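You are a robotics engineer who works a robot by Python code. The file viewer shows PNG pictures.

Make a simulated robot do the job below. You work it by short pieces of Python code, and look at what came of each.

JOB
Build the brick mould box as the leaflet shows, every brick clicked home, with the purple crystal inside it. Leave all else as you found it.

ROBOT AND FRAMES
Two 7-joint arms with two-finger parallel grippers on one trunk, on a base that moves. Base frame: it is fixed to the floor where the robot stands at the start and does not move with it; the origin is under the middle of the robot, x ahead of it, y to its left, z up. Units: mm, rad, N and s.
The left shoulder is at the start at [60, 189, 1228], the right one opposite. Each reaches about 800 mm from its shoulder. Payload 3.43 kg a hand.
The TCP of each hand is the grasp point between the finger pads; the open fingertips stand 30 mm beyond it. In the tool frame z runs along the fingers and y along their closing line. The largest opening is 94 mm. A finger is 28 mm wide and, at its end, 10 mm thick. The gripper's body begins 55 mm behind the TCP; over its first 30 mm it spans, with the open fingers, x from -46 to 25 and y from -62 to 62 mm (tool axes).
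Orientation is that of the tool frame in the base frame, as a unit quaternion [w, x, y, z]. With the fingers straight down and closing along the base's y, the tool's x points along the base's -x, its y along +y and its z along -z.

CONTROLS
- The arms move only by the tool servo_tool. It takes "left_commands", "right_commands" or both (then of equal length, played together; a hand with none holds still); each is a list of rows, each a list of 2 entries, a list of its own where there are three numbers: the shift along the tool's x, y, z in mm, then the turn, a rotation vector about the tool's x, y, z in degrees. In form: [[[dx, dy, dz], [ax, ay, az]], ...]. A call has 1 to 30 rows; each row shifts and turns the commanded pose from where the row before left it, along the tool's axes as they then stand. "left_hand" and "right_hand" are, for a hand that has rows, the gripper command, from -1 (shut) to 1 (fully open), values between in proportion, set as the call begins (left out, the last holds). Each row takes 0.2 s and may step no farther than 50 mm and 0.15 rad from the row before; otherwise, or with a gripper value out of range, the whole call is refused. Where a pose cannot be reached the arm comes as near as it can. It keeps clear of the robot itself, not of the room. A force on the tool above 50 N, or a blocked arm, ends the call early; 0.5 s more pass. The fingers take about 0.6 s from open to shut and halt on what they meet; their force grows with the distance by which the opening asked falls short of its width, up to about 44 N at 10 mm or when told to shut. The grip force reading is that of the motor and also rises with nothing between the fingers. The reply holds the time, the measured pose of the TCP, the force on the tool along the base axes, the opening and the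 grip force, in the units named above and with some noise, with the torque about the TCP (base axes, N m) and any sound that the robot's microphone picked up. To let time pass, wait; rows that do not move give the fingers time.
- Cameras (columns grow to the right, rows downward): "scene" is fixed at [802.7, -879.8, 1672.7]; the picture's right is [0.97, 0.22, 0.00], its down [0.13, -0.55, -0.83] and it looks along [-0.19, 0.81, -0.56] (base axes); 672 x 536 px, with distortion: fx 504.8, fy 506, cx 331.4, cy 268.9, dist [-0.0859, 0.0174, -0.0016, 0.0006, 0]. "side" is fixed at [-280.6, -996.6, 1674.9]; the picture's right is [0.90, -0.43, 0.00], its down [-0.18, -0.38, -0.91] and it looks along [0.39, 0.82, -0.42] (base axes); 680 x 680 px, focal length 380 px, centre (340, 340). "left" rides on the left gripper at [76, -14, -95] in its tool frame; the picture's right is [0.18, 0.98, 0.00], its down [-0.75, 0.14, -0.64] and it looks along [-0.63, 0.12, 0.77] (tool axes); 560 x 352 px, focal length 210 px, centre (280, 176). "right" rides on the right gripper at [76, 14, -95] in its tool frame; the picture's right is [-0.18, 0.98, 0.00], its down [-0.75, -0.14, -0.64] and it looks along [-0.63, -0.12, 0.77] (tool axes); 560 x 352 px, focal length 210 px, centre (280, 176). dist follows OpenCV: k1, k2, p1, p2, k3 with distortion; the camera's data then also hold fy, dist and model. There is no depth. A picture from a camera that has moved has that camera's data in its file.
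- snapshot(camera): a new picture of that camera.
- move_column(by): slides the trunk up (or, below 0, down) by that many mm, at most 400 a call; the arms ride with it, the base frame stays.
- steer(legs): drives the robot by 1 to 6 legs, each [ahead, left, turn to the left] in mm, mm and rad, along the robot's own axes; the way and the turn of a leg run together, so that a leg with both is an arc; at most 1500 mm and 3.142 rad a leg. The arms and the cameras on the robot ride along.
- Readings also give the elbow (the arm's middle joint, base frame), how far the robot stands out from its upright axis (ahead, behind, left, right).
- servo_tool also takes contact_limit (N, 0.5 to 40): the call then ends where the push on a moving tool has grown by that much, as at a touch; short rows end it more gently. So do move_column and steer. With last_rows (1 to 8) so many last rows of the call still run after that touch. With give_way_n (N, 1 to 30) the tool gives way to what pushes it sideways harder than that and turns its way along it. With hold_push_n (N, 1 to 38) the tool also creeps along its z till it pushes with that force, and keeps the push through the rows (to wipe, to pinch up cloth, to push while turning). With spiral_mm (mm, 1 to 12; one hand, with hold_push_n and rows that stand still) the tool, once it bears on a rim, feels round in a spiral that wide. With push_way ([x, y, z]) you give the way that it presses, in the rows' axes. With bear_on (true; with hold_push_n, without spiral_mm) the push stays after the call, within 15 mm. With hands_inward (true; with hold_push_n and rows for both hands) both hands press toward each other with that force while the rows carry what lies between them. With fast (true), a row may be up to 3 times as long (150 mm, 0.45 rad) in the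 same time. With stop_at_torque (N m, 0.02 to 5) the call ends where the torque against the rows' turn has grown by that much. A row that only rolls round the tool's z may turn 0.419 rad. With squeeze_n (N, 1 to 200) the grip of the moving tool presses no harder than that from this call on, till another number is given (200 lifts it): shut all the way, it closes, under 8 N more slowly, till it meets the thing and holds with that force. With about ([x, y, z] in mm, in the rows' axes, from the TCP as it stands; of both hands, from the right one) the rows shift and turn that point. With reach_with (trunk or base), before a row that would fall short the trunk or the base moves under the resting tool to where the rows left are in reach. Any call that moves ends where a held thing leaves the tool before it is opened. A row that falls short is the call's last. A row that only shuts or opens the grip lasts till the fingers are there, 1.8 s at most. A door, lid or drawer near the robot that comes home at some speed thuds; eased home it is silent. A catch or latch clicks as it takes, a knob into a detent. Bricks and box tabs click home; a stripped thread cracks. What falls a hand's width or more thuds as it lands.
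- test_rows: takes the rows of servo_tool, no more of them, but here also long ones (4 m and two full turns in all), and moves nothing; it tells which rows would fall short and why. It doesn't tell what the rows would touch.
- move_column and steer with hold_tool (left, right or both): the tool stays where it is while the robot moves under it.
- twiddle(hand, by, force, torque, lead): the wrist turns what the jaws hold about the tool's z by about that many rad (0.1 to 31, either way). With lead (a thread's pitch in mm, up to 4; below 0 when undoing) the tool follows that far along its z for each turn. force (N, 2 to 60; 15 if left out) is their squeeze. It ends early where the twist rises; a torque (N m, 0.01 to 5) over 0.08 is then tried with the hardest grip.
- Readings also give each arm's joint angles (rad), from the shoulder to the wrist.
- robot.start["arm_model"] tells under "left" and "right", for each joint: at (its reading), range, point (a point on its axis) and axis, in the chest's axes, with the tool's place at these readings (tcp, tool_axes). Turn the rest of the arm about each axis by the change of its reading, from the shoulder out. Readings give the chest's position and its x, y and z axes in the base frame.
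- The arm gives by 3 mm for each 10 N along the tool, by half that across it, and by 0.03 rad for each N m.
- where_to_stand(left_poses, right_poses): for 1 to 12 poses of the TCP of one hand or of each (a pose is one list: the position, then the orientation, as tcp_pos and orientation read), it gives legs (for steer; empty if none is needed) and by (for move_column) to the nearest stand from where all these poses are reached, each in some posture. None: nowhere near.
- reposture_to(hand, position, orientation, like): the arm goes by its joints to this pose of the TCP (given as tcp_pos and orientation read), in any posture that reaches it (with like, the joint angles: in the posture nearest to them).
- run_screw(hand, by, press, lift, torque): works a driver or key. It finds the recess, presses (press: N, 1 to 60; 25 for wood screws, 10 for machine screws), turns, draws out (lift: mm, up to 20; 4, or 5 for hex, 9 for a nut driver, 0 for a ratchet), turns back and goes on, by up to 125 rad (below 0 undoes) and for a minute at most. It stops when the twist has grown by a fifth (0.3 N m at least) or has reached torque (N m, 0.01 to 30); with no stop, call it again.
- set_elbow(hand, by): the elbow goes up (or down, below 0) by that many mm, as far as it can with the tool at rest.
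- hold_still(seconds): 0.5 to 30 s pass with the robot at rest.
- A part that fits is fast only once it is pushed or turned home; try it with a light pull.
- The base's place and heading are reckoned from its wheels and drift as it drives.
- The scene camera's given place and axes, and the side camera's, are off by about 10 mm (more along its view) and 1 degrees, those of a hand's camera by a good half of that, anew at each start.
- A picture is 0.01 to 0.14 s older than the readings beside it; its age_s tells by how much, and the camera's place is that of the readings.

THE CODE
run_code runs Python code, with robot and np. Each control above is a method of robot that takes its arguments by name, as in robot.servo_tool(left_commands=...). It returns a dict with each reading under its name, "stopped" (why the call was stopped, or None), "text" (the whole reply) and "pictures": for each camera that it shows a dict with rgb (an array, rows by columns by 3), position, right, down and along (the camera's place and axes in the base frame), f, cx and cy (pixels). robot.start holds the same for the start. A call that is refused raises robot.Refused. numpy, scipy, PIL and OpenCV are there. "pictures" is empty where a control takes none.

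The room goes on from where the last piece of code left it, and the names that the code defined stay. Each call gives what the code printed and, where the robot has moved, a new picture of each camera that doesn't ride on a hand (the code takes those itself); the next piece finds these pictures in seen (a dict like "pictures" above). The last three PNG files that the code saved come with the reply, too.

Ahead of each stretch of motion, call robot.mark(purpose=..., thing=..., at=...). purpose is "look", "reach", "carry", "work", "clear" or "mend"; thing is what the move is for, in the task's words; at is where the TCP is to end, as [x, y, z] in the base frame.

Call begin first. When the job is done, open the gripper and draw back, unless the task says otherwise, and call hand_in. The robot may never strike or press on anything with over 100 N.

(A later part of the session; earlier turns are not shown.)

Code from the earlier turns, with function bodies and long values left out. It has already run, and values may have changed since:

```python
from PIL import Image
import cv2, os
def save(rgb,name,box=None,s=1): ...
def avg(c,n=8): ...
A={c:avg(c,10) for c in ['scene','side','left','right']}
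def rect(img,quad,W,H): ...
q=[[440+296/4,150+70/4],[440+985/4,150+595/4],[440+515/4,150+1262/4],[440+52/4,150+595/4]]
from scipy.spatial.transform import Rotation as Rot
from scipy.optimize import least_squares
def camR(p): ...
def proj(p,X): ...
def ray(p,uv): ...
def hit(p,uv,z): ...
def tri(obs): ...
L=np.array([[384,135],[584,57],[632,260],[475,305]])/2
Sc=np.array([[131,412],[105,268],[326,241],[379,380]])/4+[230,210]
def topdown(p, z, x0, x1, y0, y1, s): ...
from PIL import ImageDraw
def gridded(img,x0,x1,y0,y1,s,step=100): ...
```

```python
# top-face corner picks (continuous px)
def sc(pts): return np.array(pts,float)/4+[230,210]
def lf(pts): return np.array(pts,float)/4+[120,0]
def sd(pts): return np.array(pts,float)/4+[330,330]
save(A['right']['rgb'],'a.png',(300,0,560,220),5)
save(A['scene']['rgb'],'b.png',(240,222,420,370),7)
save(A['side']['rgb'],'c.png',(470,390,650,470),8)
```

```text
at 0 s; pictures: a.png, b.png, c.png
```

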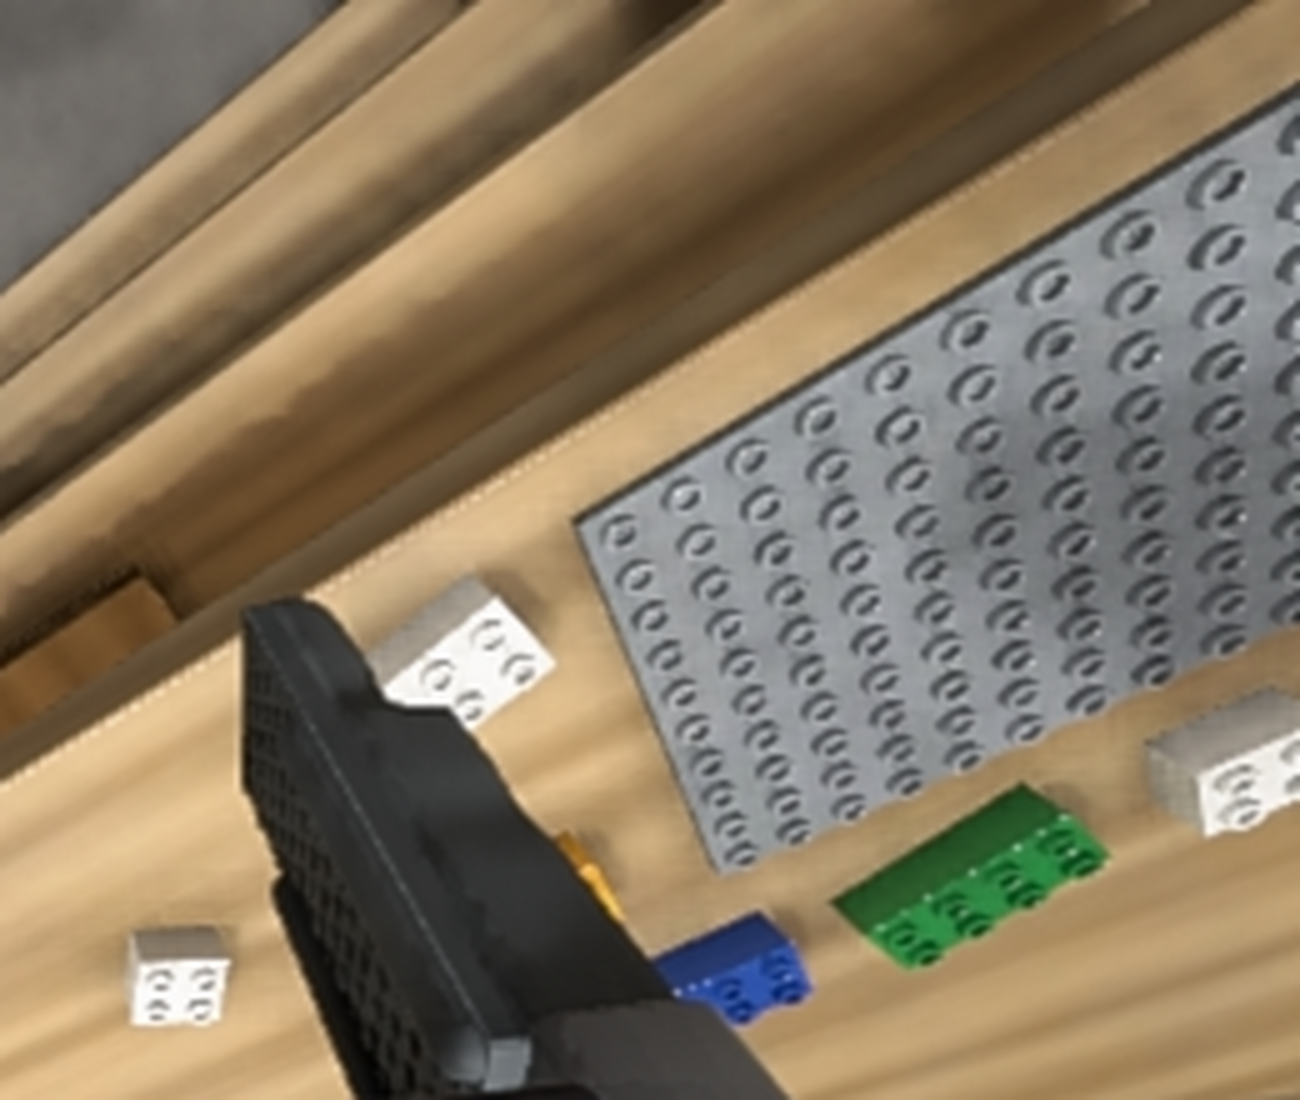

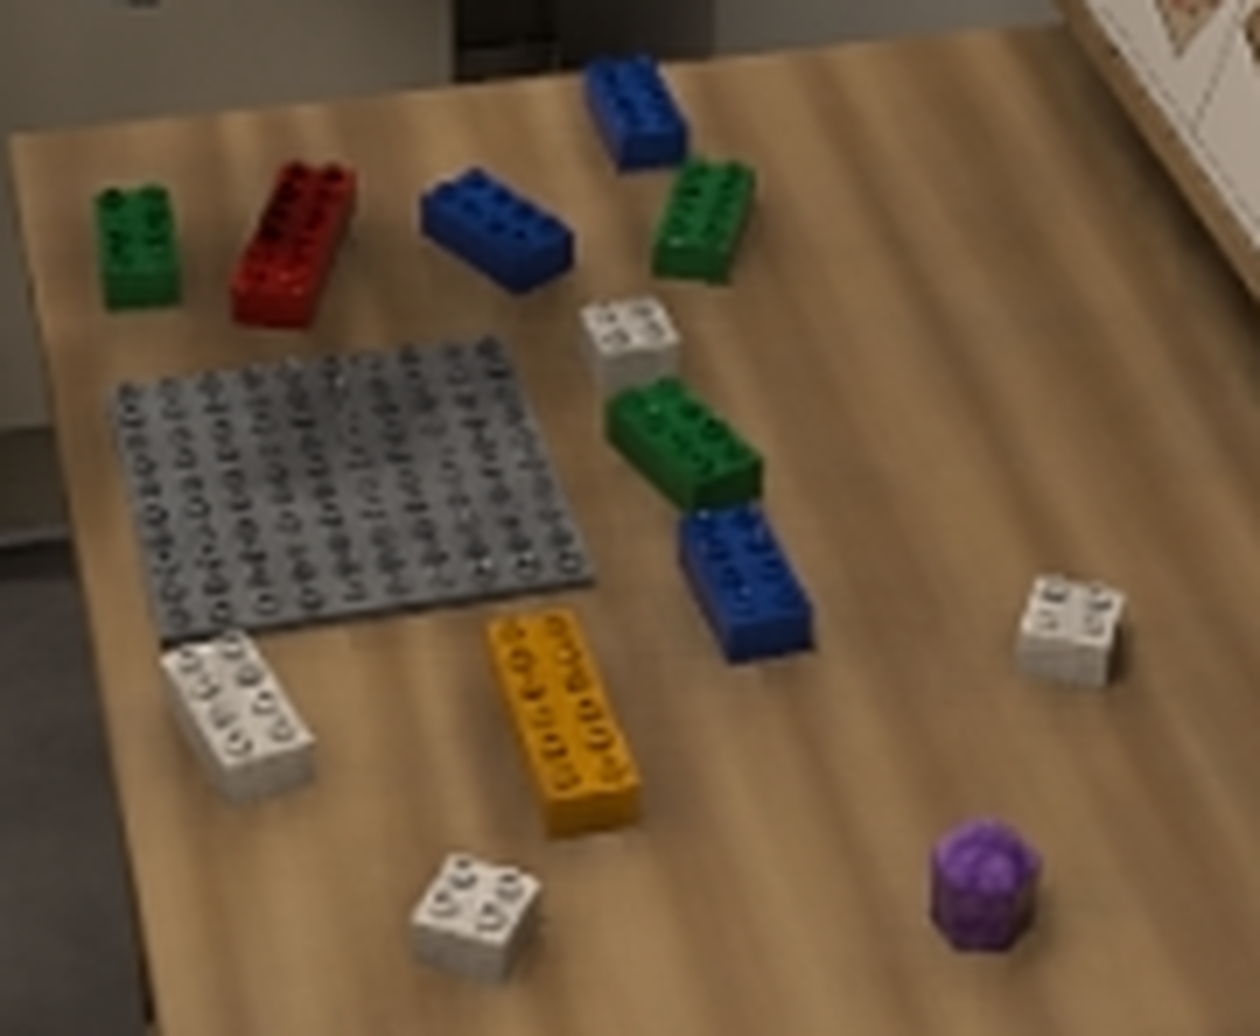

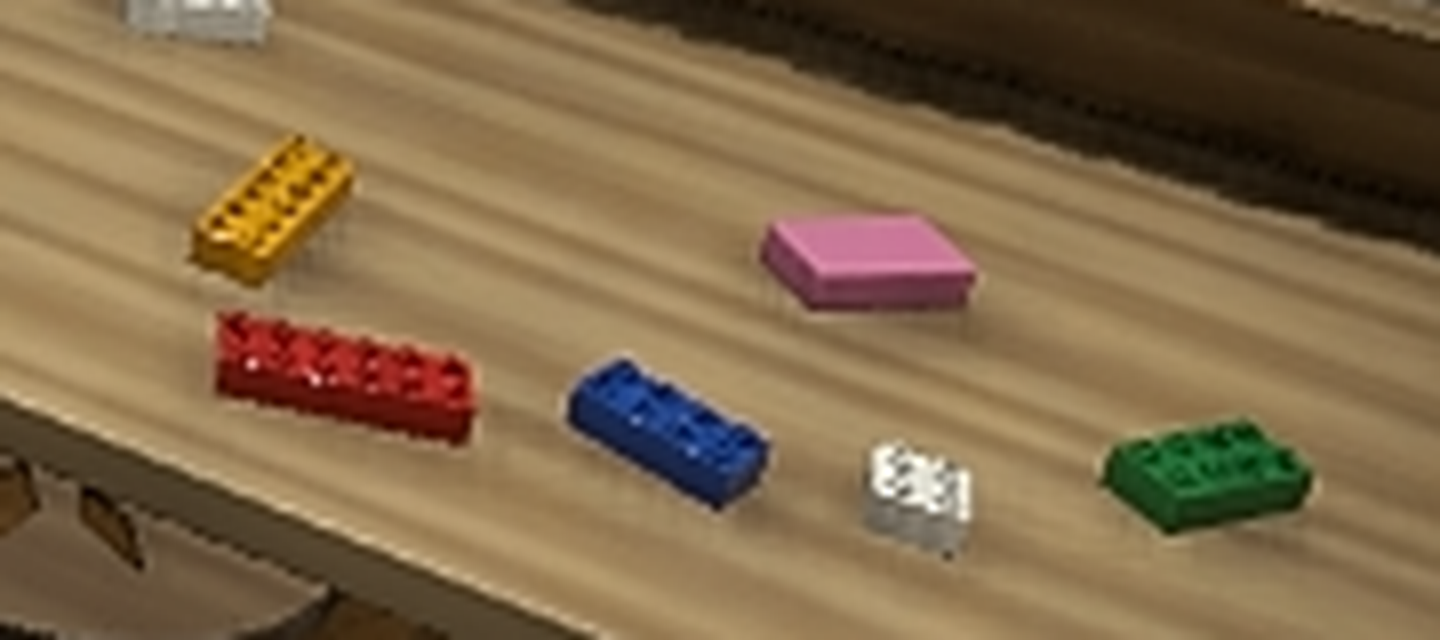

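```python
import time; print(os.cpu_count())
def s7(pts): return np.array(pts,float)/7+[240,222]
def r5(pts): return np.array(pts,float)/5+[300,0]
def d8(pts): return np.array(pts,float)/8+[470,390]
# name: [len studs, x,y,yaw(deg of long axis)]
B0={'Wa':[4,440,20,-50],'Wb':[4,825,-95,-35],'Ba':[4,470,450,-62],'Bb':[4,435,345,-35],'Bc':[4,585,135,-63],'Bd':[4,748,-412,-85],
'Ra':[6,358,312,-84],'Rb':[6,660,-330,-48],'Ya':[6,545,45,-65],'Yb':[6,725,-232,17],
'Ga':[4,298,295,-68],'Gb':[4,525,360,-88],'Gc':[4,550,215,-42],'Gd':[4,918,-520,-5],
'wa':[2,512,278,28],'wb':[2,715,135,0],'wc':[2,548,-55,-8],'wd':[2,803,-476,20],'P':[10,428,168,26]}
obs=[] # cam, name, level(1 top,0 bottom), uv list ; corners matched by nearest
def O(c,n,l,uv): 
    for u in np.atleast_2d(uv): obs.append((c,n,l,u))
O('left','P',1,lf([[283,274],[689,114],[784,520],[470,611]]))
O('scene','P',1,s7([[106,388],[500,340],[594,575],[163,637]]))
O('right','P',1,r5([[580,524],[722,873]]))
O('side','P',1,sd([[82,222],[208,274],[292,208],[166,166]]))
O('left','Wa',1,lf([[84,392],[196,300],[266,375],[152,456]]))
O('scene','Wa',1,s7([[163,655],[240,632],[314,742],[230,768]]))
O('right','Wa',1,r5([[497,598],[555,662]])); O('right','Wa',0,r5([[473,575]]))
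O('right','wc',1,r5([[137,962],[230,960],[218,1023],[132,1025]]))
O('scene','wc',1,s7([[410,925],[455,855],[542,878],[502,950]]))
O('left','Ra',1,lf([[843,258],[1103,272],[1073,362],[830,347]]))
O('scene','Ra',0,s7([[235,321],[309,327]])); O('scene','Ra',1,s7([[288,166],[357,171]]))
O('left','Ga',1,lf([[888,66],[1097,3],[1090,126],[893,179]]))
O('scene','Ga',0,s7([[105,310],[181,303]])); O('scene','Ga',1,s7([[93,192],[168,187]]))
O('left','Ba',1,lf([[1215,565],[1213,620],[1075,650]])); O('left','Ba',0,lf([[1058,586],[1200,545]]))
O('scene','Ba',0,s7([[619,172],[688,162]])); O('scene','Ba',1,s7([[584,66],[650,57]]))
O('left','Bb',1,lf([[1041,489]])); O('left','Bb',0,lf([[990,426],[869,520]]))
O('scene','Bb',0,s7([[516,293],[574,266]])); O('scene','Bb',1,s7([[420,198],[477,172]]))
O('left','Bc',1,lf([[427,747],[531,715]])); O('left','Bc',0,lf([[400,695],[510,657]]))
O('scene','Bc',0,s7([[729,663],[813,650]])); O('scene','Bc',1,s7([[680,520],[755,507]]))
O('right','Bc',0,r5([[760,912]]))
O('left','Gc',1,lf([[590,716],[691,655]])); O('left','Gc',0,lf([[554,665],[652,602]]))
O('right','Gc',0,r5([[832,903],[1022,784]])); O('right','Gc',1,r5([[910,969],[1112,858]]))
O('scene','Gc',1,s7([[605,403],[672,378],[763,460]]))
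O('scene','Gb',0,s7([[655,275],[727,283]])); O('scene','Gb',1,s7([[688,160],[757,167]]))
O('left','wa',1,lf([[723,612],[790,590],[804,645],[739,667]]))
O('scene','wa',1,s7([[581,305],[656,297],[680,340],[604,350]]))
O('right','wa',0,r5([[1145,745],[1270,688]])); O('right','wa',1,r5([[1205,838]]))
O('scene','wb',1,s7([[1040,576],[1127,588],[1110,645],[1019,633]]))
O('scene','Ya',1,s7([[487,621],[571,607],[640,785],[547,800]])); O('scene','Ya',0,s7([[550,836],[639,820]]))
O('scene','Wb',1,sc([[735,664],[775,635],[868,704],[828,735]])); O('scene','Wb',0,sc([[826,753]]))
O('scene','Yb',1,sc([[463,843],[664,827],[673,878],[471,897]])); O('scene','Yb',0,sc([[473,918],[671,900]]))
O('scene','Rb',1,sc([[305,937],[362,912],[473,1070],[412,1100]])); O('scene','Rb',0,sc([[413,1120]]))
O('scene','Bd',1,sc([[518,1136],[595,1143],[591,1292],[509,1286]]))
O('side','Yb',0,d8([[190,262],[255,288]])); O('side','Yb',1,d8([[297,135],[357,160]]))
O('side','Rb',0,d8([[216,394],[467,446]])); O('side','Rb',1,d8([[218,313],[473,360]]))
O('side','Bd',0,d8([[570,422],[717,510]])); O('side','Bd',1,d8([[622,360],[772,440]]))
O('side','wd',0,d8([[862,528],[950,557]])); O('side','wd',1,d8([[885,442],[972,468]]))
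O('side','Gd',0,d8([[1165,533],[1305,508]])); O('side','Gd',1,d8([[1110,452],[1250,422]]))
O('side','Wb',0,sd([[623,256],[691,262]]))
H=19.2
def corners(n,x,y,a,z):
    l=B0[n][0]*8-0.1; w=(80 if n=='P' else 16)-0.1
    c=np.array([[l,w],[l,-w],[-l,-w],[-l,w]]); a=np.radians(a)
    return np.c_[c@np.array([[np.cos(a),np.sin(a)],[-np.sin(a),np.cos(a)]])+[x,y],np.full(4,z)]
def adj(p,d):
    q=dict(p); R=Rot.from_rotvec(d[3:6]).as_matrix()
    q['position']=p['position']+d[:3]
    for k in ['right','down','along']: q[k]=R@p[k]
    return q
names=list(B0); cams=['scene','side','left','right']
x0=np.r_[852,np.zeros(24),np.concatenate([B0[n][1:] for n in names])].astype(float)
def unpack(x): return x[0],{c:adj(A[c],x[1+6*i:7+6*i]) for i,c in enumerate(cams)},{n:x[25+3*i:28+3*i] for i,n in enumerate(names)}
def zl(n,l,z): return z+(0 if l==0 else (3 if n=='P' else H))
def assign(x):
    z,C,Bk=unpack(x); out=[]
    grp={}
    for k,(c,n,l,u) in enumerate(obs): grp.setdefault((c,n),[]).append(k)
    out=[0]*len(obs)
    for (c,n),ks in grp.items():
        best=None
        for dx in range(-30,31,6):
          for dy in range(-30,31,6):
            e=0;a=[]
            for k in ks:
                d=np.linalg.norm(proj(C[c],corners(n,Bk[n][0]+dx,Bk[n][1]+dy,Bk[n][2],zl(n,obs[k][2],z)))-obs[k][3],axis=1); a.append(d.argmin()); e+=d.min()**2
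            e+=0.01*(dx*dx+dy*dy)
            if best is None or e<best[0]: best=(e,a)
        for k,a in zip(ks,best[1]): out[k]=a
    return out
def res(x):
    z,C,Bk=unpack(x); r=[]
    for (c,n,l,u),k in zip(obs,asg): r.append((proj(C[c],corners(n,*Bk[n],zl(n,l,z))[k])[0]-u)/0.4)
    for i,c in enumerate(cams):
        s=(8,0.013) if i<2 else (3.5,0.007)
        r.append(x[1+6*i:4+6*i]/s[0]); r.append(x[4+6*i:7+6*i]/s[1])
    return np.concatenate(r)
x=x0
for it in range(2):
    asg=assign(x); sol=least_squares(res,x,loss='soft_l1',x_scale='jac'); x=sol.x
zT,CC,BK=unpack(x)
np.set_printoptions(precision=3,suppress=True,linewidth=160)
print(zT); print(x[1:25].reshape(4,6)); 
for n in names: print(n,BK[n].round(1))
r=res(x)[:2*len(obs)].reshape(-1,2)*0.4
print(np.sqrt((r**2).mean()),[(obs[i][:3],r[i].round(1)) for i in np.where(np.abs(r).max(1)>1)[0]])
```

```text
2
852.7571212830012
[[ -5.436  21.846 -14.892   0.008  -0.011   0.022]
 [ -4.122  -7.219  -1.185   0.003  -0.003   0.008]
 [  4.651   2.729   0.921   0.009   0.001  -0.004]
 [ -1.319  -3.767   0.696  -0.006   0.017   0.001]]
Wa [440.   24.2 -48.7]
Wb [825.7 -75.4 -35. ]
Ba [471.8 461.7 -60.7]
Bb [439.5 352.3 -33.6]
Bc [593.4 144.1 -58.9]
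Bd [ 754.4 -401.5  -81.5]
Ra [360.5 318.9 -82.8]
Rb [ 662.3 -320.5  -44.6]
Ya [548.6  52.5 -61.2]
Yb [ 727.2 -221.4   20.3]
Ga [297.2 299.9 -65.8]
Gb [522.7 383.4 -88.3]
Gc [551.4 220.3 -43.6]
Gd [ 925.5 -508.9  -13.7]
wa [513.7 284.8  29.8]
wb [713.6 147.5  -2.2]
wc [549.2 -52.5  -7.4]
wd [ 808.7 -469.1   31.4]
P [429.  173.6  28.4]
0.4807922255954572 [(('side', 'P', 1), array([1.7, 0.3])), (('left', 'Wa', 1), array([-1.1,  0.1])), (('scene', 'Ra', 1), array([-1.2, -0.3])), (('left', 'Ba', 1), array([1.1, 0. ])), (('left', 'Ba', 1), array([-0.1,  1.2])), (('left', 'Bc', 1), array([-0.4,  1.3])), (('left', 'Bc', 1), array([0.2, 1.3])), (('left', 'Bc', 0), array([ 0.6, -1.8])), (('left', 'Gc', 1), array([-0. ,  1.1])), (('left', 'Gc', 1), array([-0.2,  2. ])), (('left', 'Gc', 0), array([-0.1, -1.3])), (('left', 'wa', 1), array([-0.3,  1.1])), (('scene', 'Wb', 0), array([-0.6,  1. ])), (('scene', 'Yb', 1), array([-1.2, -0.1])), (('scene', 'Yb', 0), array([-0.4,  1. ])), (('scene', 'Rb', 0), array([-0.4,  1.1])), (('scene', 'Bd', 1), array([ 0.4, -1.2])), (('side', 'Yb', 1), array([-1.2, -0.1])), (('side', 'Gd', 1), array([ 0.3, -1.3]))]
at 0 s; pictures: none, as the robot has not moved
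```

```python
e=hit(CC['scene'],np.vstack([sc([[47,126],[255,1300]]),sc([[640,64]])]),zT); print('edge',e)
e2=hit(CC['left'],lf([[0,297],[760,0]]),zT); print(e2)
e3=hit(CC['side'],sd([[90,250],[1160,680]]),zT); print(e3)
for E in (e,e2,e3): d=E[1]-E[0]; print(np.degrees(np.arctan2(d[1],d[0])))
# ledge / leaflet corners
print('leaflet bl',tri([(CC['scene'],[440+52/4,150+595/4]),(CC['side'],[470+90/7,255+635/7])]))
print('leaflet br',tri([(CC['scene'],[440+515/4,150+1262/4]),(CC['side'],[470+940/7,255+858/7])]))
print('leaflet tl',tri([(CC['scene'],[440+296/4,150+70/4]),(CC['side'],[470+218/7,255+117/7])]))
print('crystal',tri([(CC['scene'],s7([[985,900]])[0]),(CC['side'],sd([[511,230]])[0])]))
print('crystal top',tri([(CC['scene'],s7([[990,838]])[0]),(CC['side'],sd([[512,201]])[0])]))
save(gridded(topdown(CC['scene'],200,-400,500,-450,450,1),-400,500,-450,450,1),'a.png')
save(A['side']['rgb'],'b.png',(200,180,480,680),2.5)
save(A['scene']['rgb'],'c.png',(130,120,310,330),5)
```

```text
edge [[ 204.735  385.383  852.757]
 [ 643.14  -459.166  852.757]
 [ 636.21   607.09   852.757]]
[[425.47  -44.878 852.757]
 [287.067 222.024 852.757]]
[[ 309.174  161.284  852.757]
 [ 727.69  -629.38   852.757]]
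-62.56621329611908
117.40925298404964
-62.106732608953244
leaflet bl [ 847.107   40.588 1007.912]
leaflet br [1041.037 -337.921 1008.554]
leaflet tl [ 916.681   76.586 1301.697]
crystal [706.673   1.157 862.946]
crystal top [706.199   2.854 892.682]
at 0 s; pictures: a.png, b.png, c.png
```

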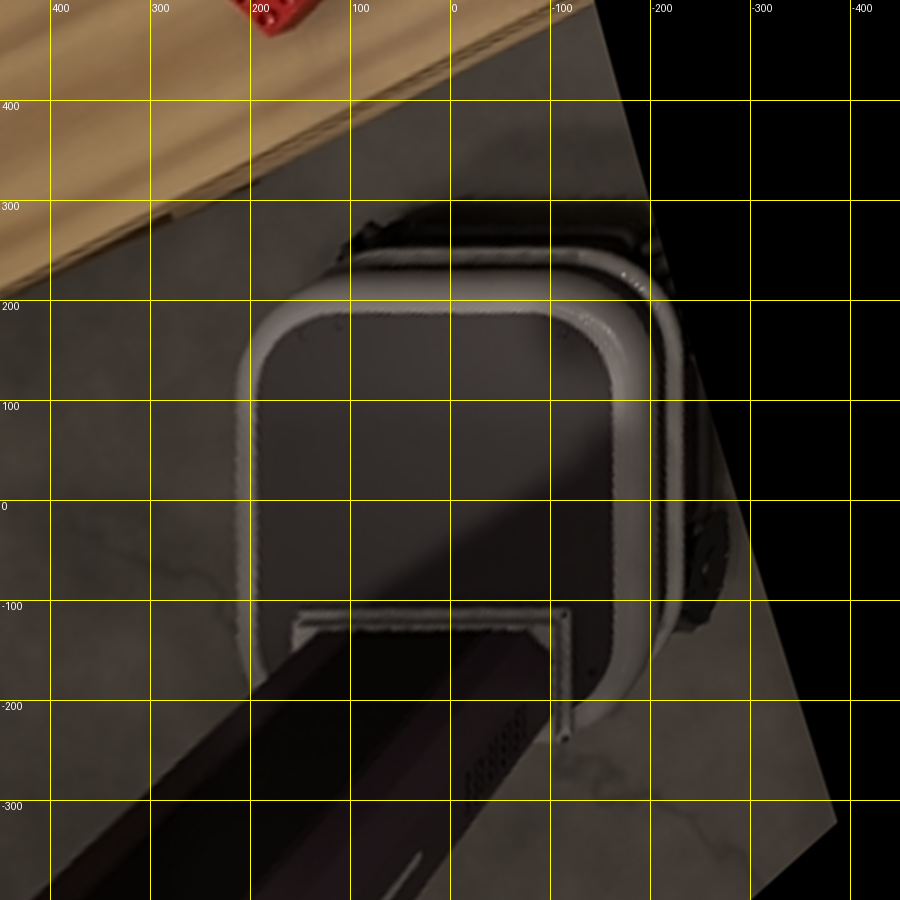

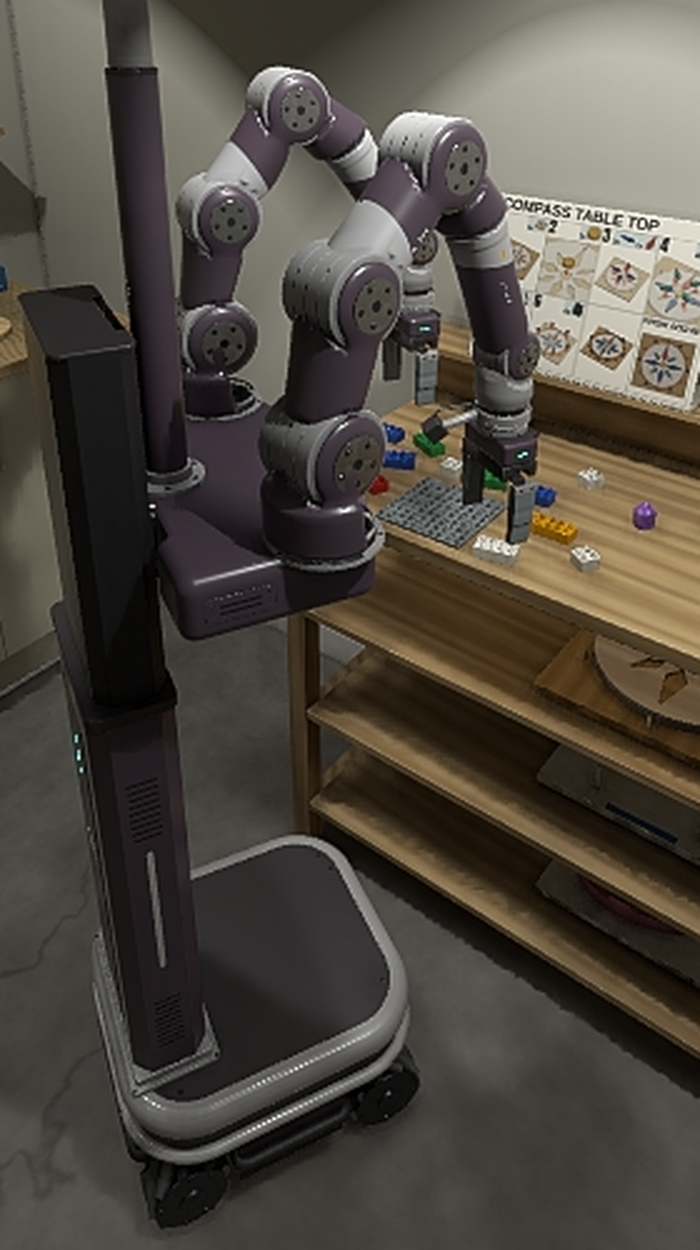

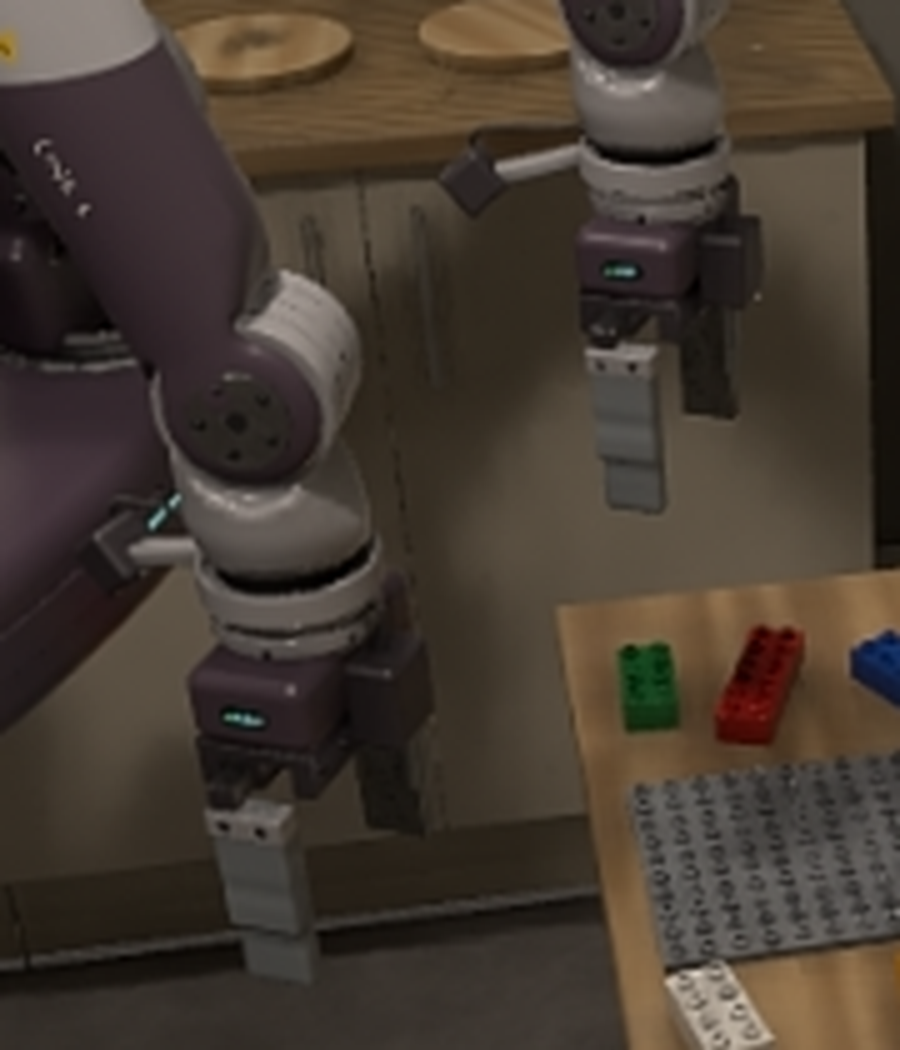

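```python
save(A['scene']['rgb'],'a.png',(350,160,480,320),8)
save(A['side']['rgb'],'b.png',(405,310,545,400),10)
save(A['left']['rgb'],'c.png',None,2.5)
```

```text
at 0 s; pictures: a.png, b.png, c.png
```

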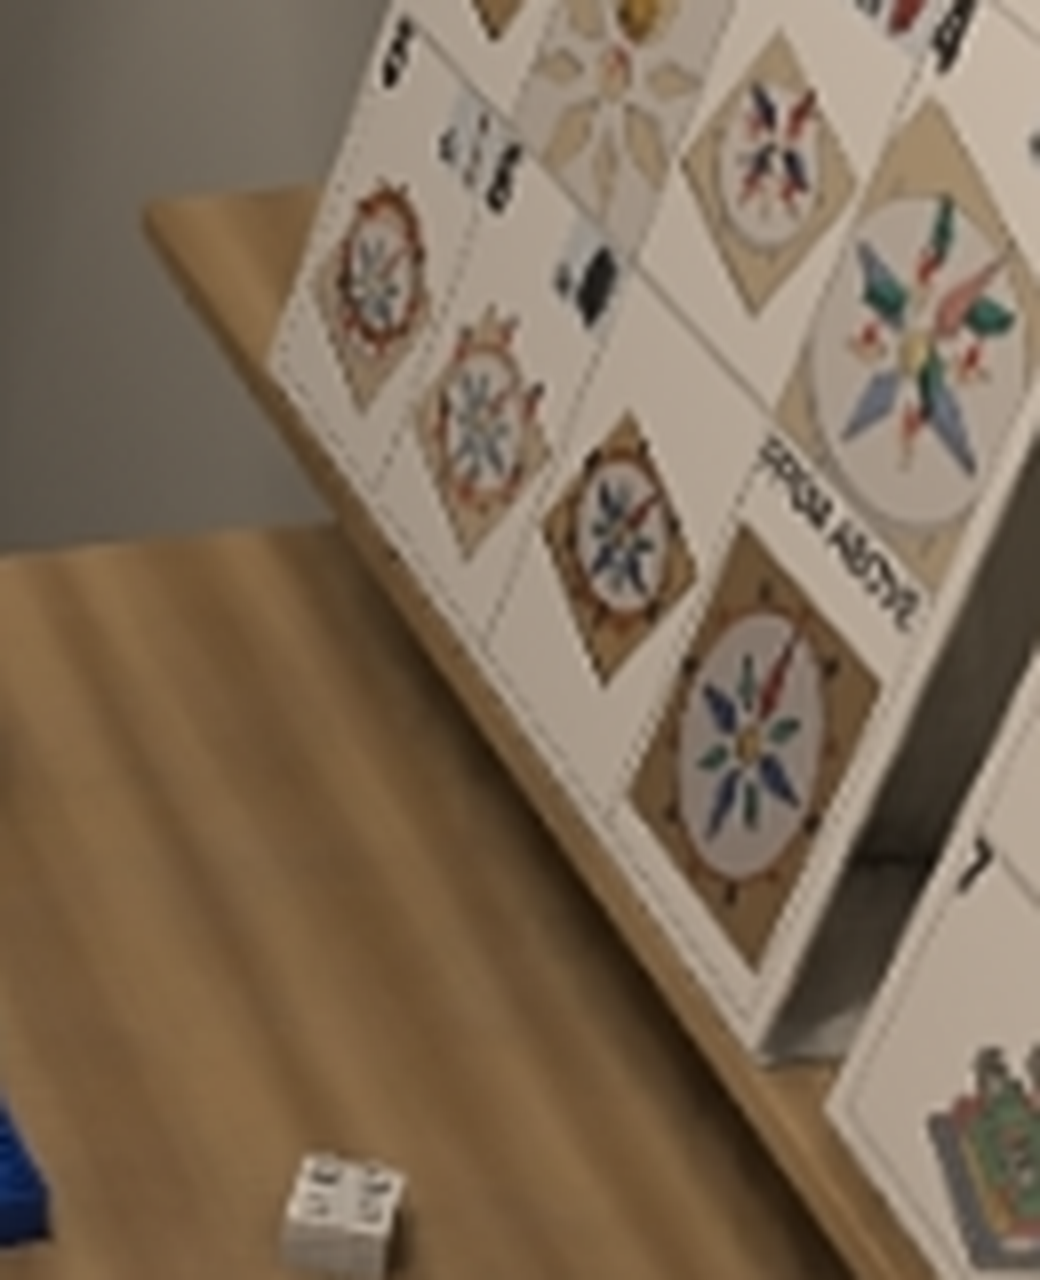

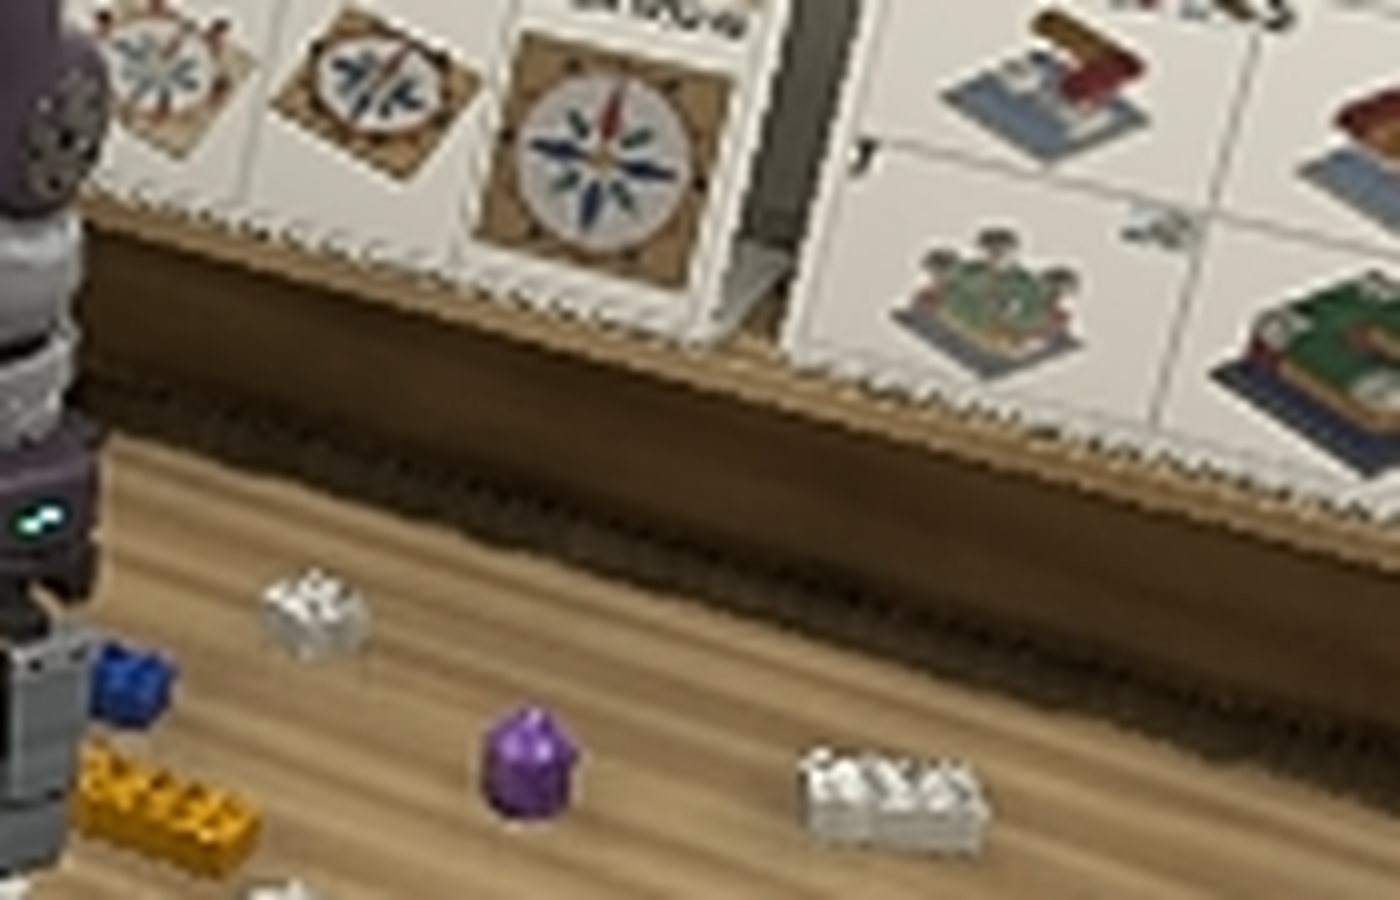

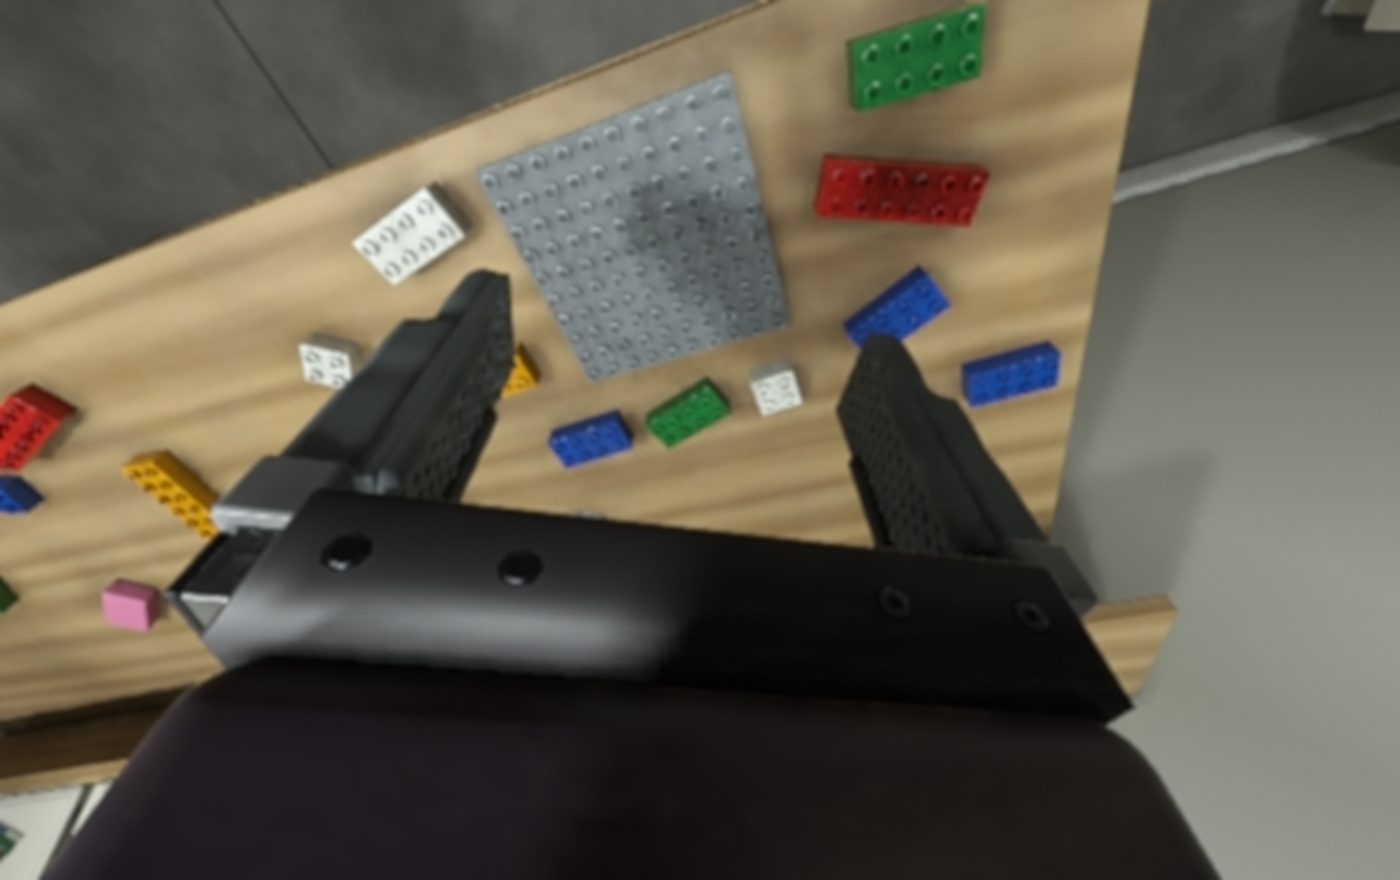

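```python
th=np.radians(27.4); NV=np.array([np.cos(th),np.sin(th),0]); TV=np.array([-np.sin(th),np.cos(th),0])
def nt(p): p=np.asarray(p); return np.array([p[0]*NV[0]+p[1]*NV[1],p[0]*TV[0]+p[1]*TV[1]]+list(p[2:]))
c=tri([(CC['scene'],[350+143/8,160+205/8]),(CC['left'],[1176/2.5,610/2.5])]); print('ledge top corner',nt(c))
c=tri([(CC['scene'],[350+143/8,160+232/8]),(CC['left'],[1166/2.5,596/2.5])]); print('ledge low corner',nt(c))
for z in (990,1000,1008):
    print(z,[nt(hit(CC[cn],uv,z)[0]).round() for cn,uv in [('scene',[350+850/8,160+1280/8]),('side',[405+700/10,310+395/10]),('left',[0,792/2.5]),('right',[1120/2,582/2])]])
for n in names: print(n,nt(BK[n][:2]).round(), round(BK[n][2]-27.4))
def Rq(q): return Rot.from_quat([q[1],q[2],q[3],q[0]]).as_matrix()
st=robot.start
def tool_hit(p,uv,hand,axis,val,st=st):
    R=Rq(st[hand+'_orientation']); o=R.T@(p['position']-st[hand+'_tcp_pos']); d=ray(p,uv)@R
    return o+d*((val-o[axis])/d[:,axis])[:,None]
print('right finger front outline x=14'); print(tool_hit(CC['right'],r5([[245,610],[300,598],[325,605],[385,700],[450,712],[520,830],[660,985],[490,1040]]),'right',0,14))
print('pad y=47'); print(tool_hit(CC['right'],r5([[245,610],[243,785],[280,875],[490,1040]]),'right',1,47))
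def s5(p): return np.array(p)/5+[130,120]
print('right gripper at y=0'); print(tool_hit(CC['scene'],s5([[197,560],[385,560],[405,590],[430,660],[430,720],[190,690],[95,545],[360,340],[365,480],[157,400]]),'right',1,0))
print('left gripper at y=0'); print(tool_hit(CC['scene'],s5([[580,150],[730,150],[738,190],[762,230],[760,290],[578,250],[440,178],[720,70]]),'left',1,0))
```

```text
ledge top corner [ 761.817  251.975 1001.799]
ledge low corner [762.824 253.143 989.858]
990 [array([ 760., -401.,  990.]), array([ 752., -331.,  990.]), array([ 787., -973.,  990.]), array([780., -62., 990.])]
1000 [array([ 753., -411., 1000.]), array([ 730., -337., 1000.]), array([ 767., -927., 1000.]), array([ 743.,  -71., 1000.])]
1008 [array([ 748., -420., 1008.]), array([ 713., -342., 1008.]), array([ 750., -890., 1008.]), array([ 713.,  -78., 1008.])]
Wa [ 402. -181.] -76
Wb [ 698. -447.] -62
Ba [631. 193.] -88
Bb [552. 111.] -61
Bc [ 593. -145.] -86
Bd [ 485. -704.] -109
Ra [467. 117.] -110
Rb [ 441. -589.] -72
Ya [ 511. -206.] -89
Yb [ 544. -531.] -7
Ga [402. 129.] -93
Gb [641. 100.] -116
Gc [591. -58.] -71
Gd [ 587. -878.] -41
wa [587.  16.] 2
wb [ 701. -197.] -30
wc [ 463. -299.] -35
wd [ 502. -789.] 4
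P [461. -43.] 1
right finger front outline x=14
[[ 14.     41.914  24.216]
 [ 14.     48.553  24.94 ]
 [ 14.     50.635  22.144]
 [ 14.     49.937  -0.108]
 [ 14.     54.755  -4.014]
 [ 14.     53.122 -23.091]
 [ 14.     54.485 -41.741]
 [ 14.     41.851 -44.875]]
pad y=47
[[  3.568  47.     44.483]
 [-25.919  47.     43.53 ]
 [-26.824  47.     22.021]
 [  3.417  47.    -36.266]]
right gripper at y=0
[[  39.34     0.    -117.571]
 [ -42.439    0.    -129.777]
 [ -49.171    0.    -117.743]
 [ -55.853    0.     -87.638]
 [ -52.387    0.     -59.446]
 [  53.817    0.     -55.418]
 [  84.358    0.    -117.62 ]
 [ -44.437    0.    -220.323]
 [ -38.703    0.    -163.193]
 [  44.012    0.    -185.442]]
left gripper at y=0
[[  37.37     0.    -122.473]
 [ -37.38     0.    -129.811]
 [ -40.394    0.    -110.719]
 [ -51.382    0.     -92.189]
 [ -49.128    0.     -61.772]
 [  42.564    0.     -71.887]
 [ 111.354    0.    -101.322]
 [ -34.367    0.    -167.391]]
at 0 s; pictures: none, as the robot has not moved
```

```python
src=r'''
import numpy as np, cv2
from scipy.spatial.transform import Rotation as Rot
from PIL import Image
GEO=dict(R=4.7,Ri=3.0,h=4.6,hole=4.0,H=19.2,PH=3.2,gap=0.1)
def T_(R=np.eye(3),p=(0,0,0)):
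    T=np.eye(4); T[:3,:3]=R; T[:3,3]=p; return T
def Tz(x,y,z,deg): return T_(Rot.from_euler('z',deg,degrees=True).as_matrix(),(x,y,z))
def Td(d): return T_(Rot.from_rotvec(d[3:6]).as_matrix(),d[:3])
def dT(T): return np.r_[T[:3,3],Rot.from_matrix(T[:3,:3]).as_rotvec()]
inv=np.linalg.inv
def yaw(T): return np.degrees(np.arctan2(T[1,0],T[0,0]))
# object: dict(T=pose of top-face centre (z up), nx, ny, H)
def ob(T,nx,ny=2,H=None): return dict(T=T,nx=nx,ny=ny,H=GEO['H'] if H is None else H)
NL=24
F,CX,CY=209.8,280.,176.
def obcorners(o,top=None):
    a,b=o['nx']*8,o['ny']*8
    P=np.array([[x,y,z,1] for x in(-a,a) for y in(-b,b) for z in(-o['H'],GEO['h'] if top is None else top)])
    return (P@o['T'].T)[:,:3]
def pj(Tc,P):
    c=(np.atleast_2d(P)-Tc[:3,3])@Tc[:3,:3]
    return np.stack([F*c[:,0]/c[:,2]+CX,F*c[:,1]/c[:,2]+CY],1),c[:,2]
def cast(o,Tc,d):
    M=inv(o['T'])@Tc; O=M[:3,3].astype(np.float32); D=d@M[:3,:3].T.astype(np.float32)
    D[np.abs(D)<1e-7]=1e-7
    g=GEO['gap']; a,b=o['nx']*8-g,o['ny']*8-g
    lo=np.float32([-a,-b,-o['H']]); hi=np.float32([a,b,0])
    t1=(lo-O)/D; t2=(hi-O)/D; tn=np.minimum(t1,t2); tf=np.maximum(t1,t2).min(-1)
    ax=tn.argmax(-1); t=tn.max(-1); ok=(t<tf)&(t>0)
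    sg=np.take_along_axis(D,ax[...,None],-1)[...,0]>0
    lab=np.where(ok,1+ax*2+sg,0).astype(np.int16); t=np.where(ok,t,np.inf).astype(np.float32)
    R,Ri,h=GEO['R'],GEO['Ri'],GEO['h']
    dx,dy,dz=D[...,0],D[...,1],D[...,2]; A=dx*dx+dy*dy+1e-12
    tt=(h-O[2])/dz; tb=(0-O[2])/dz
    for tq in (tt,tb):
        cx=(np.clip(np.floor((O[0]+dx*tq)/16+o['nx']/2),0,o['nx']-1)-o['nx']/2+.5)*16
        cy=(np.clip(np.floor((O[1]+dy*tq)/16+o['ny']/2),0,o['ny']-1)-o['ny']/2+.5)*16
        ex,ey=O[0]-cx,O[1]-cy
        r2=(ex+dx*tt)**2+(ey+dy*tt)**2
        B=(ex*dx+ey*dy)/A; C=(ex*ex+ey*ey)/A
        top=(r2<R*R)&(tt>0)&(tt<t)
        l=np.full(t.shape,7,np.int16)
        ti=-B+np.sqrt(np.maximum(B*B-C+Ri*Ri/A,0))
        sec=(np.floor(np.arctan2(ey+dy*ti,ex+dx*ti)/(2*np.pi)*7)%7).astype(np.int16)
        l=np.where(r2<Ri*Ri,np.where(O[2]+dz*ti<h-GEO['hole'],8,17+sec),l)
        lab=np.where(top,l,lab); t=np.where(top,tt,t)
        disc=B*B-C+R*R/A; ts=-B-np.sqrt(np.maximum(disc,0)); zs=O[2]+dz*ts
        side=(disc>0)&(zs>0)&(zs<h)&(ts>0)&(ts<t)
        sec=(np.floor(np.arctan2(ey+dy*ts,ex+dx*ts)/(2*np.pi)*8)%8).astype(np.int16)
        lab=np.where(side,9+sec,lab); t=np.where(side,ts,t)
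    return t,lab
def rays(roi,ss):
    x0,y0,x1,y1=roi
    U,V=np.meshgrid(x0+(np.arange((x1-x0)*ss)+.5)/ss,y0+(np.arange((y1-y0)*ss)+.5)/ss)
    return np.stack([(U-CX)/F,(V-CY)/F,np.ones_like(U)],-1).astype(np.float32)
def render(objs,Tc,roi,ss,d,base=None,ids=None):
    if base is None: Z=np.full(d.shape[:2],np.inf,np.float32); Lb=np.zeros(d.shape[:2],np.int16)
    else: Z,Lb=base[0].copy(),base[1].copy()
    for k,o in enumerate(objs):
        uv,z=pj(Tc,obcorners(o))
        if z.max()<5: continue
        if z.min()<5: a=np.array([0,0]); b=np.array(Z.shape[::-1])
        else:
            a=np.maximum(np.floor((uv.min(0)-roi[:2])*ss),0).astype(int); b=np.minimum(np.ceil((uv.max(0)-roi[:2])*ss),Z.shape[::-1]).astype(int)
        if (b<=a).any(): continue
        sl=(slice(a[1],b[1]),slice(a[0],b[0]))
        t,l=cast(o,Tc,d[sl]); m=t<Z[sl]
        Z[sl][m]=t[m]; Lb[sl][m]=l[m]+NL*(k if ids is None else ids[k])
    return Z,Lb
def hullmask(Tc,boxes,dil=2):
    m=np.zeros((352,560),np.uint8)
    for P in boxes:
        uv,z=pj(Tc,P)
        if z.min()<3: continue
        cv2.fillConvexPoly(m,cv2.convexHull(np.int32(np.clip(uv,-3000,3000)*16-8)),1,shift=4)
    if dil: m=cv2.dilate(m,cv2.getStructuringElement(cv2.MORPH_ELLIPSE,(2*dil+1,2*dil+1)))
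    return m>0
def bx(x,y,z): return np.array([[a,b,c] for a in x for b in y for c in z],float)
def gripmask(Tct,w,dil=3):
    B=[]
    for s in(-1,1):
        B.append(bx((-14,14),(s*w/2,s*(w/2+10)),(-3,30))); B.append(bx((-15,15),(s*w/2,s*(w/2+16)),(-58,2)))
        B.append(bx((-15,17),(s*w/2,s*(w/2+20)),(-62,-40)))
    B.append(bx((-46,26),(-62,62),(-80,-54))); B.append(bx((-46,30),(-55,55),(-98,-66)))
    return hullmask(Tct,B,dil)
def fit(img,Tc,move,fixed,par,x0,steps,occ=None,psf=0.7,hp=3.0,ss=2,its=6,prior=None,margin=4,show=None,zoom=4,only=None):
    """par(x)->list of moving objects (same frame as Tc)."""
    x=np.array(x0,float); steps=np.array(steps,float)
    mv=par(x); rm=hullmask(Tc,[obcorners(o) for o in (mv if only is None else [mv[i] for i in only])],margin)
    if occ is not None: rm&=~occ
    rm[:2]=0;rm[-2:]=0;rm[:,:2]=0;rm[:,-2:]=0
    ys,xs=np.where(rm)
    if len(ys)<60: return None
    roi=np.array([xs.min(),ys.min(),xs.max()+1,ys.max()+1]); roi=np.clip(roi+[-3,-3,3,3],0,[560,352,560,352])
    sl=(slice(roi[1],roi[3]),slice(roi[0],roi[2])); m=rm[sl]; mf=m.astype(np.float32)
    d=rays(roi,ss); n=len(mv); base=render(fixed,Tc,roi,ss,d,ids=[n+i for i in range(len(fixed))])
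    sz=(int(roi[2]-roi[0]),int(roi[3]-roi[1]))
    den=cv2.GaussianBlur(mf,(0,0),hp)+1e-6
    def HP(I):
        if I.ndim==2: return (I-cv2.GaussianBlur(I*mf,(0,0),hp)/den)[m]
        return (I-cv2.GaussianBlur(I*mf[...,None],(0,0),hp)/den[...,None])[m]
    def down(I): return cv2.GaussianBlur(cv2.resize(I,sz,interpolation=cv2.INTER_AREA),(0,0),psf)
    I0=np.float32(img[sl]); Y=HP(I0); w=np.ones(len(Y))
    for it in range(its):
        Lb=render(par(x),Tc,roi,ss,d,base)[1]
        cnt=np.bincount(Lb.ravel()); ls=[l for l in np.where(cnt>0)[0]]
        cov=[down((Lb==l).astype(np.float32)) for l in ls]
        X=np.stack([HP(c) for c in cov],1)
        mean={}
        for l,c in zip(ls,cov):
            k=-1 if l==0 else (l-1)//NL
            a=mean.setdefault(k,[np.zeros(3),0.]); a[0]+=((c*mf)[...,None]*I0).sum((0,1)); a[1]+=(c*mf).sum()
        mean={k:(a[0]/a[1] if a[1]>1e-3 else np.full(3,120.)) for k,a in mean.items()}
        c0=np.array([mean[-1 if l==0 else (l-1)//NL] for l in ls])
        Xw=X*w[:,None]; col=c0+np.linalg.solve(Xw.T@X+0.05*np.eye(len(ls)),Xw.T@(Y-X@c0))
        lut=np.full((NL*(n+len(fixed))+2,3),120,np.float32)
        for k,v in mean.items():
            if k>=0: lut[k*NL+1:(k+1)*NL+1]=v
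        lut[ls]=col
        r=Y-X@col; e=np.linalg.norm(r,axis=1); s=np.median(e)*2.5+2; w=1/(1+(e/s)**2)
        J=[]
        for i in range(len(x)):
            dx=np.zeros(len(x)); dx[i]=steps[i]
            a=down(lut[render(par(x+dx),Tc,roi,ss,d,base)[1]]); b=down(lut[render(par(x-dx),Tc,roi,ss,d,base)[1]])
            j=HP((a-b)/(2*steps[i])); Xw=X*w[:,None]
            j=j-X@np.linalg.solve(Xw.T@X+0.05*np.eye(len(ls)),Xw.T@j)
            J.append(j.ravel())
        J=np.array(J).T; W=np.repeat(w,3); sig2=(W*r.ravel()**2).sum()/W.sum()*12
        Hs=(J.T*W)@J/sig2; g=(J.T*W)@r.ravel()/sig2; Hd=Hs.copy()
        if prior is not None:
            P=np.diag(1/np.array(prior,float)**2); Hs=Hs+P; g=g-P@(x-x0)
        dx=np.linalg.solve(Hs+1e-9*np.eye(len(x)),g); x=x+dx
        if np.abs(dx/steps).max()<0.06: break
    out=dict(x=x,info=Hd,sd=np.sqrt(np.diag(inv(Hs+1e-9*np.eye(len(x))))),rms=np.sqrt((r**2).mean()),expl=1-(r**2).sum()/(Y**2).sum(),n=len(Y),its=it+1)
    if show:
        big=np.clip(cv2.resize(I0,None,fx=zoom,fy=zoom,interpolation=cv2.INTER_CUBIC),0,255).astype(np.uint8)
        L2=render(par(x)+fixed,Tc,roi,zoom,rays(roi,zoom))[1]; k=(L2-1)%NL+1; L2=np.where((L2>0)&(k>=9)&(k<=16),L2-k+9,np.where((L2>0)&((k>=17)|(k==8)),L2-k+8,L2))
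        ed=(L2!=np.roll(L2,1,0))|(L2!=np.roll(L2,1,1)); mm=cv2.resize(mf,None,fx=zoom,fy=zoom,interpolation=cv2.INTER_NEAREST)>0
        ov=big.copy(); ov[ed&mm]=(255,0,255); ov[~mm]=ov[~mm]//2
        out['pic']=np.concatenate([big,ov],1 if big.shape[1]<1.3*big.shape[0] else 0)
        if isinstance(show,str): Image.fromarray(out['pic']).save(show)
    return out
'''
open('vis.py','w').write(src); exec(src)
def Tcam(p): 
    R=camR(p).T; U,_,V=np.linalg.svd(R); return T_(U@V,p['position'])
def Ttool(r,h): return T_(Rq(r[h+'_orientation']),r[h+'_tcp_pos'])
def nomcam(h):
    s=1 if h=='left' else -1
    return None
for h in ['left','right']: print(inv(Ttool(st,h))@Tcam(A[h]))
t0=time.time()
Tp=Tz(*BK['P'][:2],zT+3.2,BK['P'][2])
TCT={h:inv(Ttool(st,h))@Tcam(A[h]) for h in ['left','right']}
FP={}
for h,nm in [('right','a.png'),('left','b.png')]:
    Tc=Tcam(CC[h]); occ=gripmask(inv(Ttool(st,h))@Tc,94)
    f=fit(A[h]['rgb'],Tc,None,[],lambda x:[ob(Tp@Td(x),10,10,GEO['PH'])],np.zeros(6),[.4,.4,.6,.006,.006,.005],occ=occ,show=nm,psf=0.6 if h=='right' else 1.0,its=10,zoom=6)
    FP[h]=f; print(h,f['x'],f['sd'],f['rms'],f['expl'],f['its'],time.time()-t0)
im=A['right']['rgb'].copy(); im[gripmask(inv(Ttool(st,'right'))@Tcam(CC['right']),94,0)]+=(60,0,0); save(np.clip(im,0,255),'c.png',None,2)
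```

```text
[[  0.183  -0.755  -0.63   77.9  ]
 [  0.983   0.14    0.118 -12.5  ]
 [ -0.001  -0.641   0.768 -95.4  ]
 [  0.      0.      0.      1.   ]]
[[ -0.186  -0.752  -0.632  73.857]
 [  0.982  -0.143  -0.119  15.848]
 [ -0.001  -0.643   0.765 -93.952]
 [  0.      0.      0.      1.   ]]
right [-2.582 -1.191  4.071  0.005 -0.008 -0.003] [0.036 0.027 0.042 0.    0.    0.   ] 11.545463697230783 0.7283323251441403 10 8.757717609405518
left [-0.087 -0.54   3.781 -0.008 -0.008 -0.003] [0.04  0.044 0.084 0.001 0.001 0.   ] 5.386052031498627 0.4862749342118605 10 13.95169448852539
at 0 s; pictures: a.png, b.png, c.png
```

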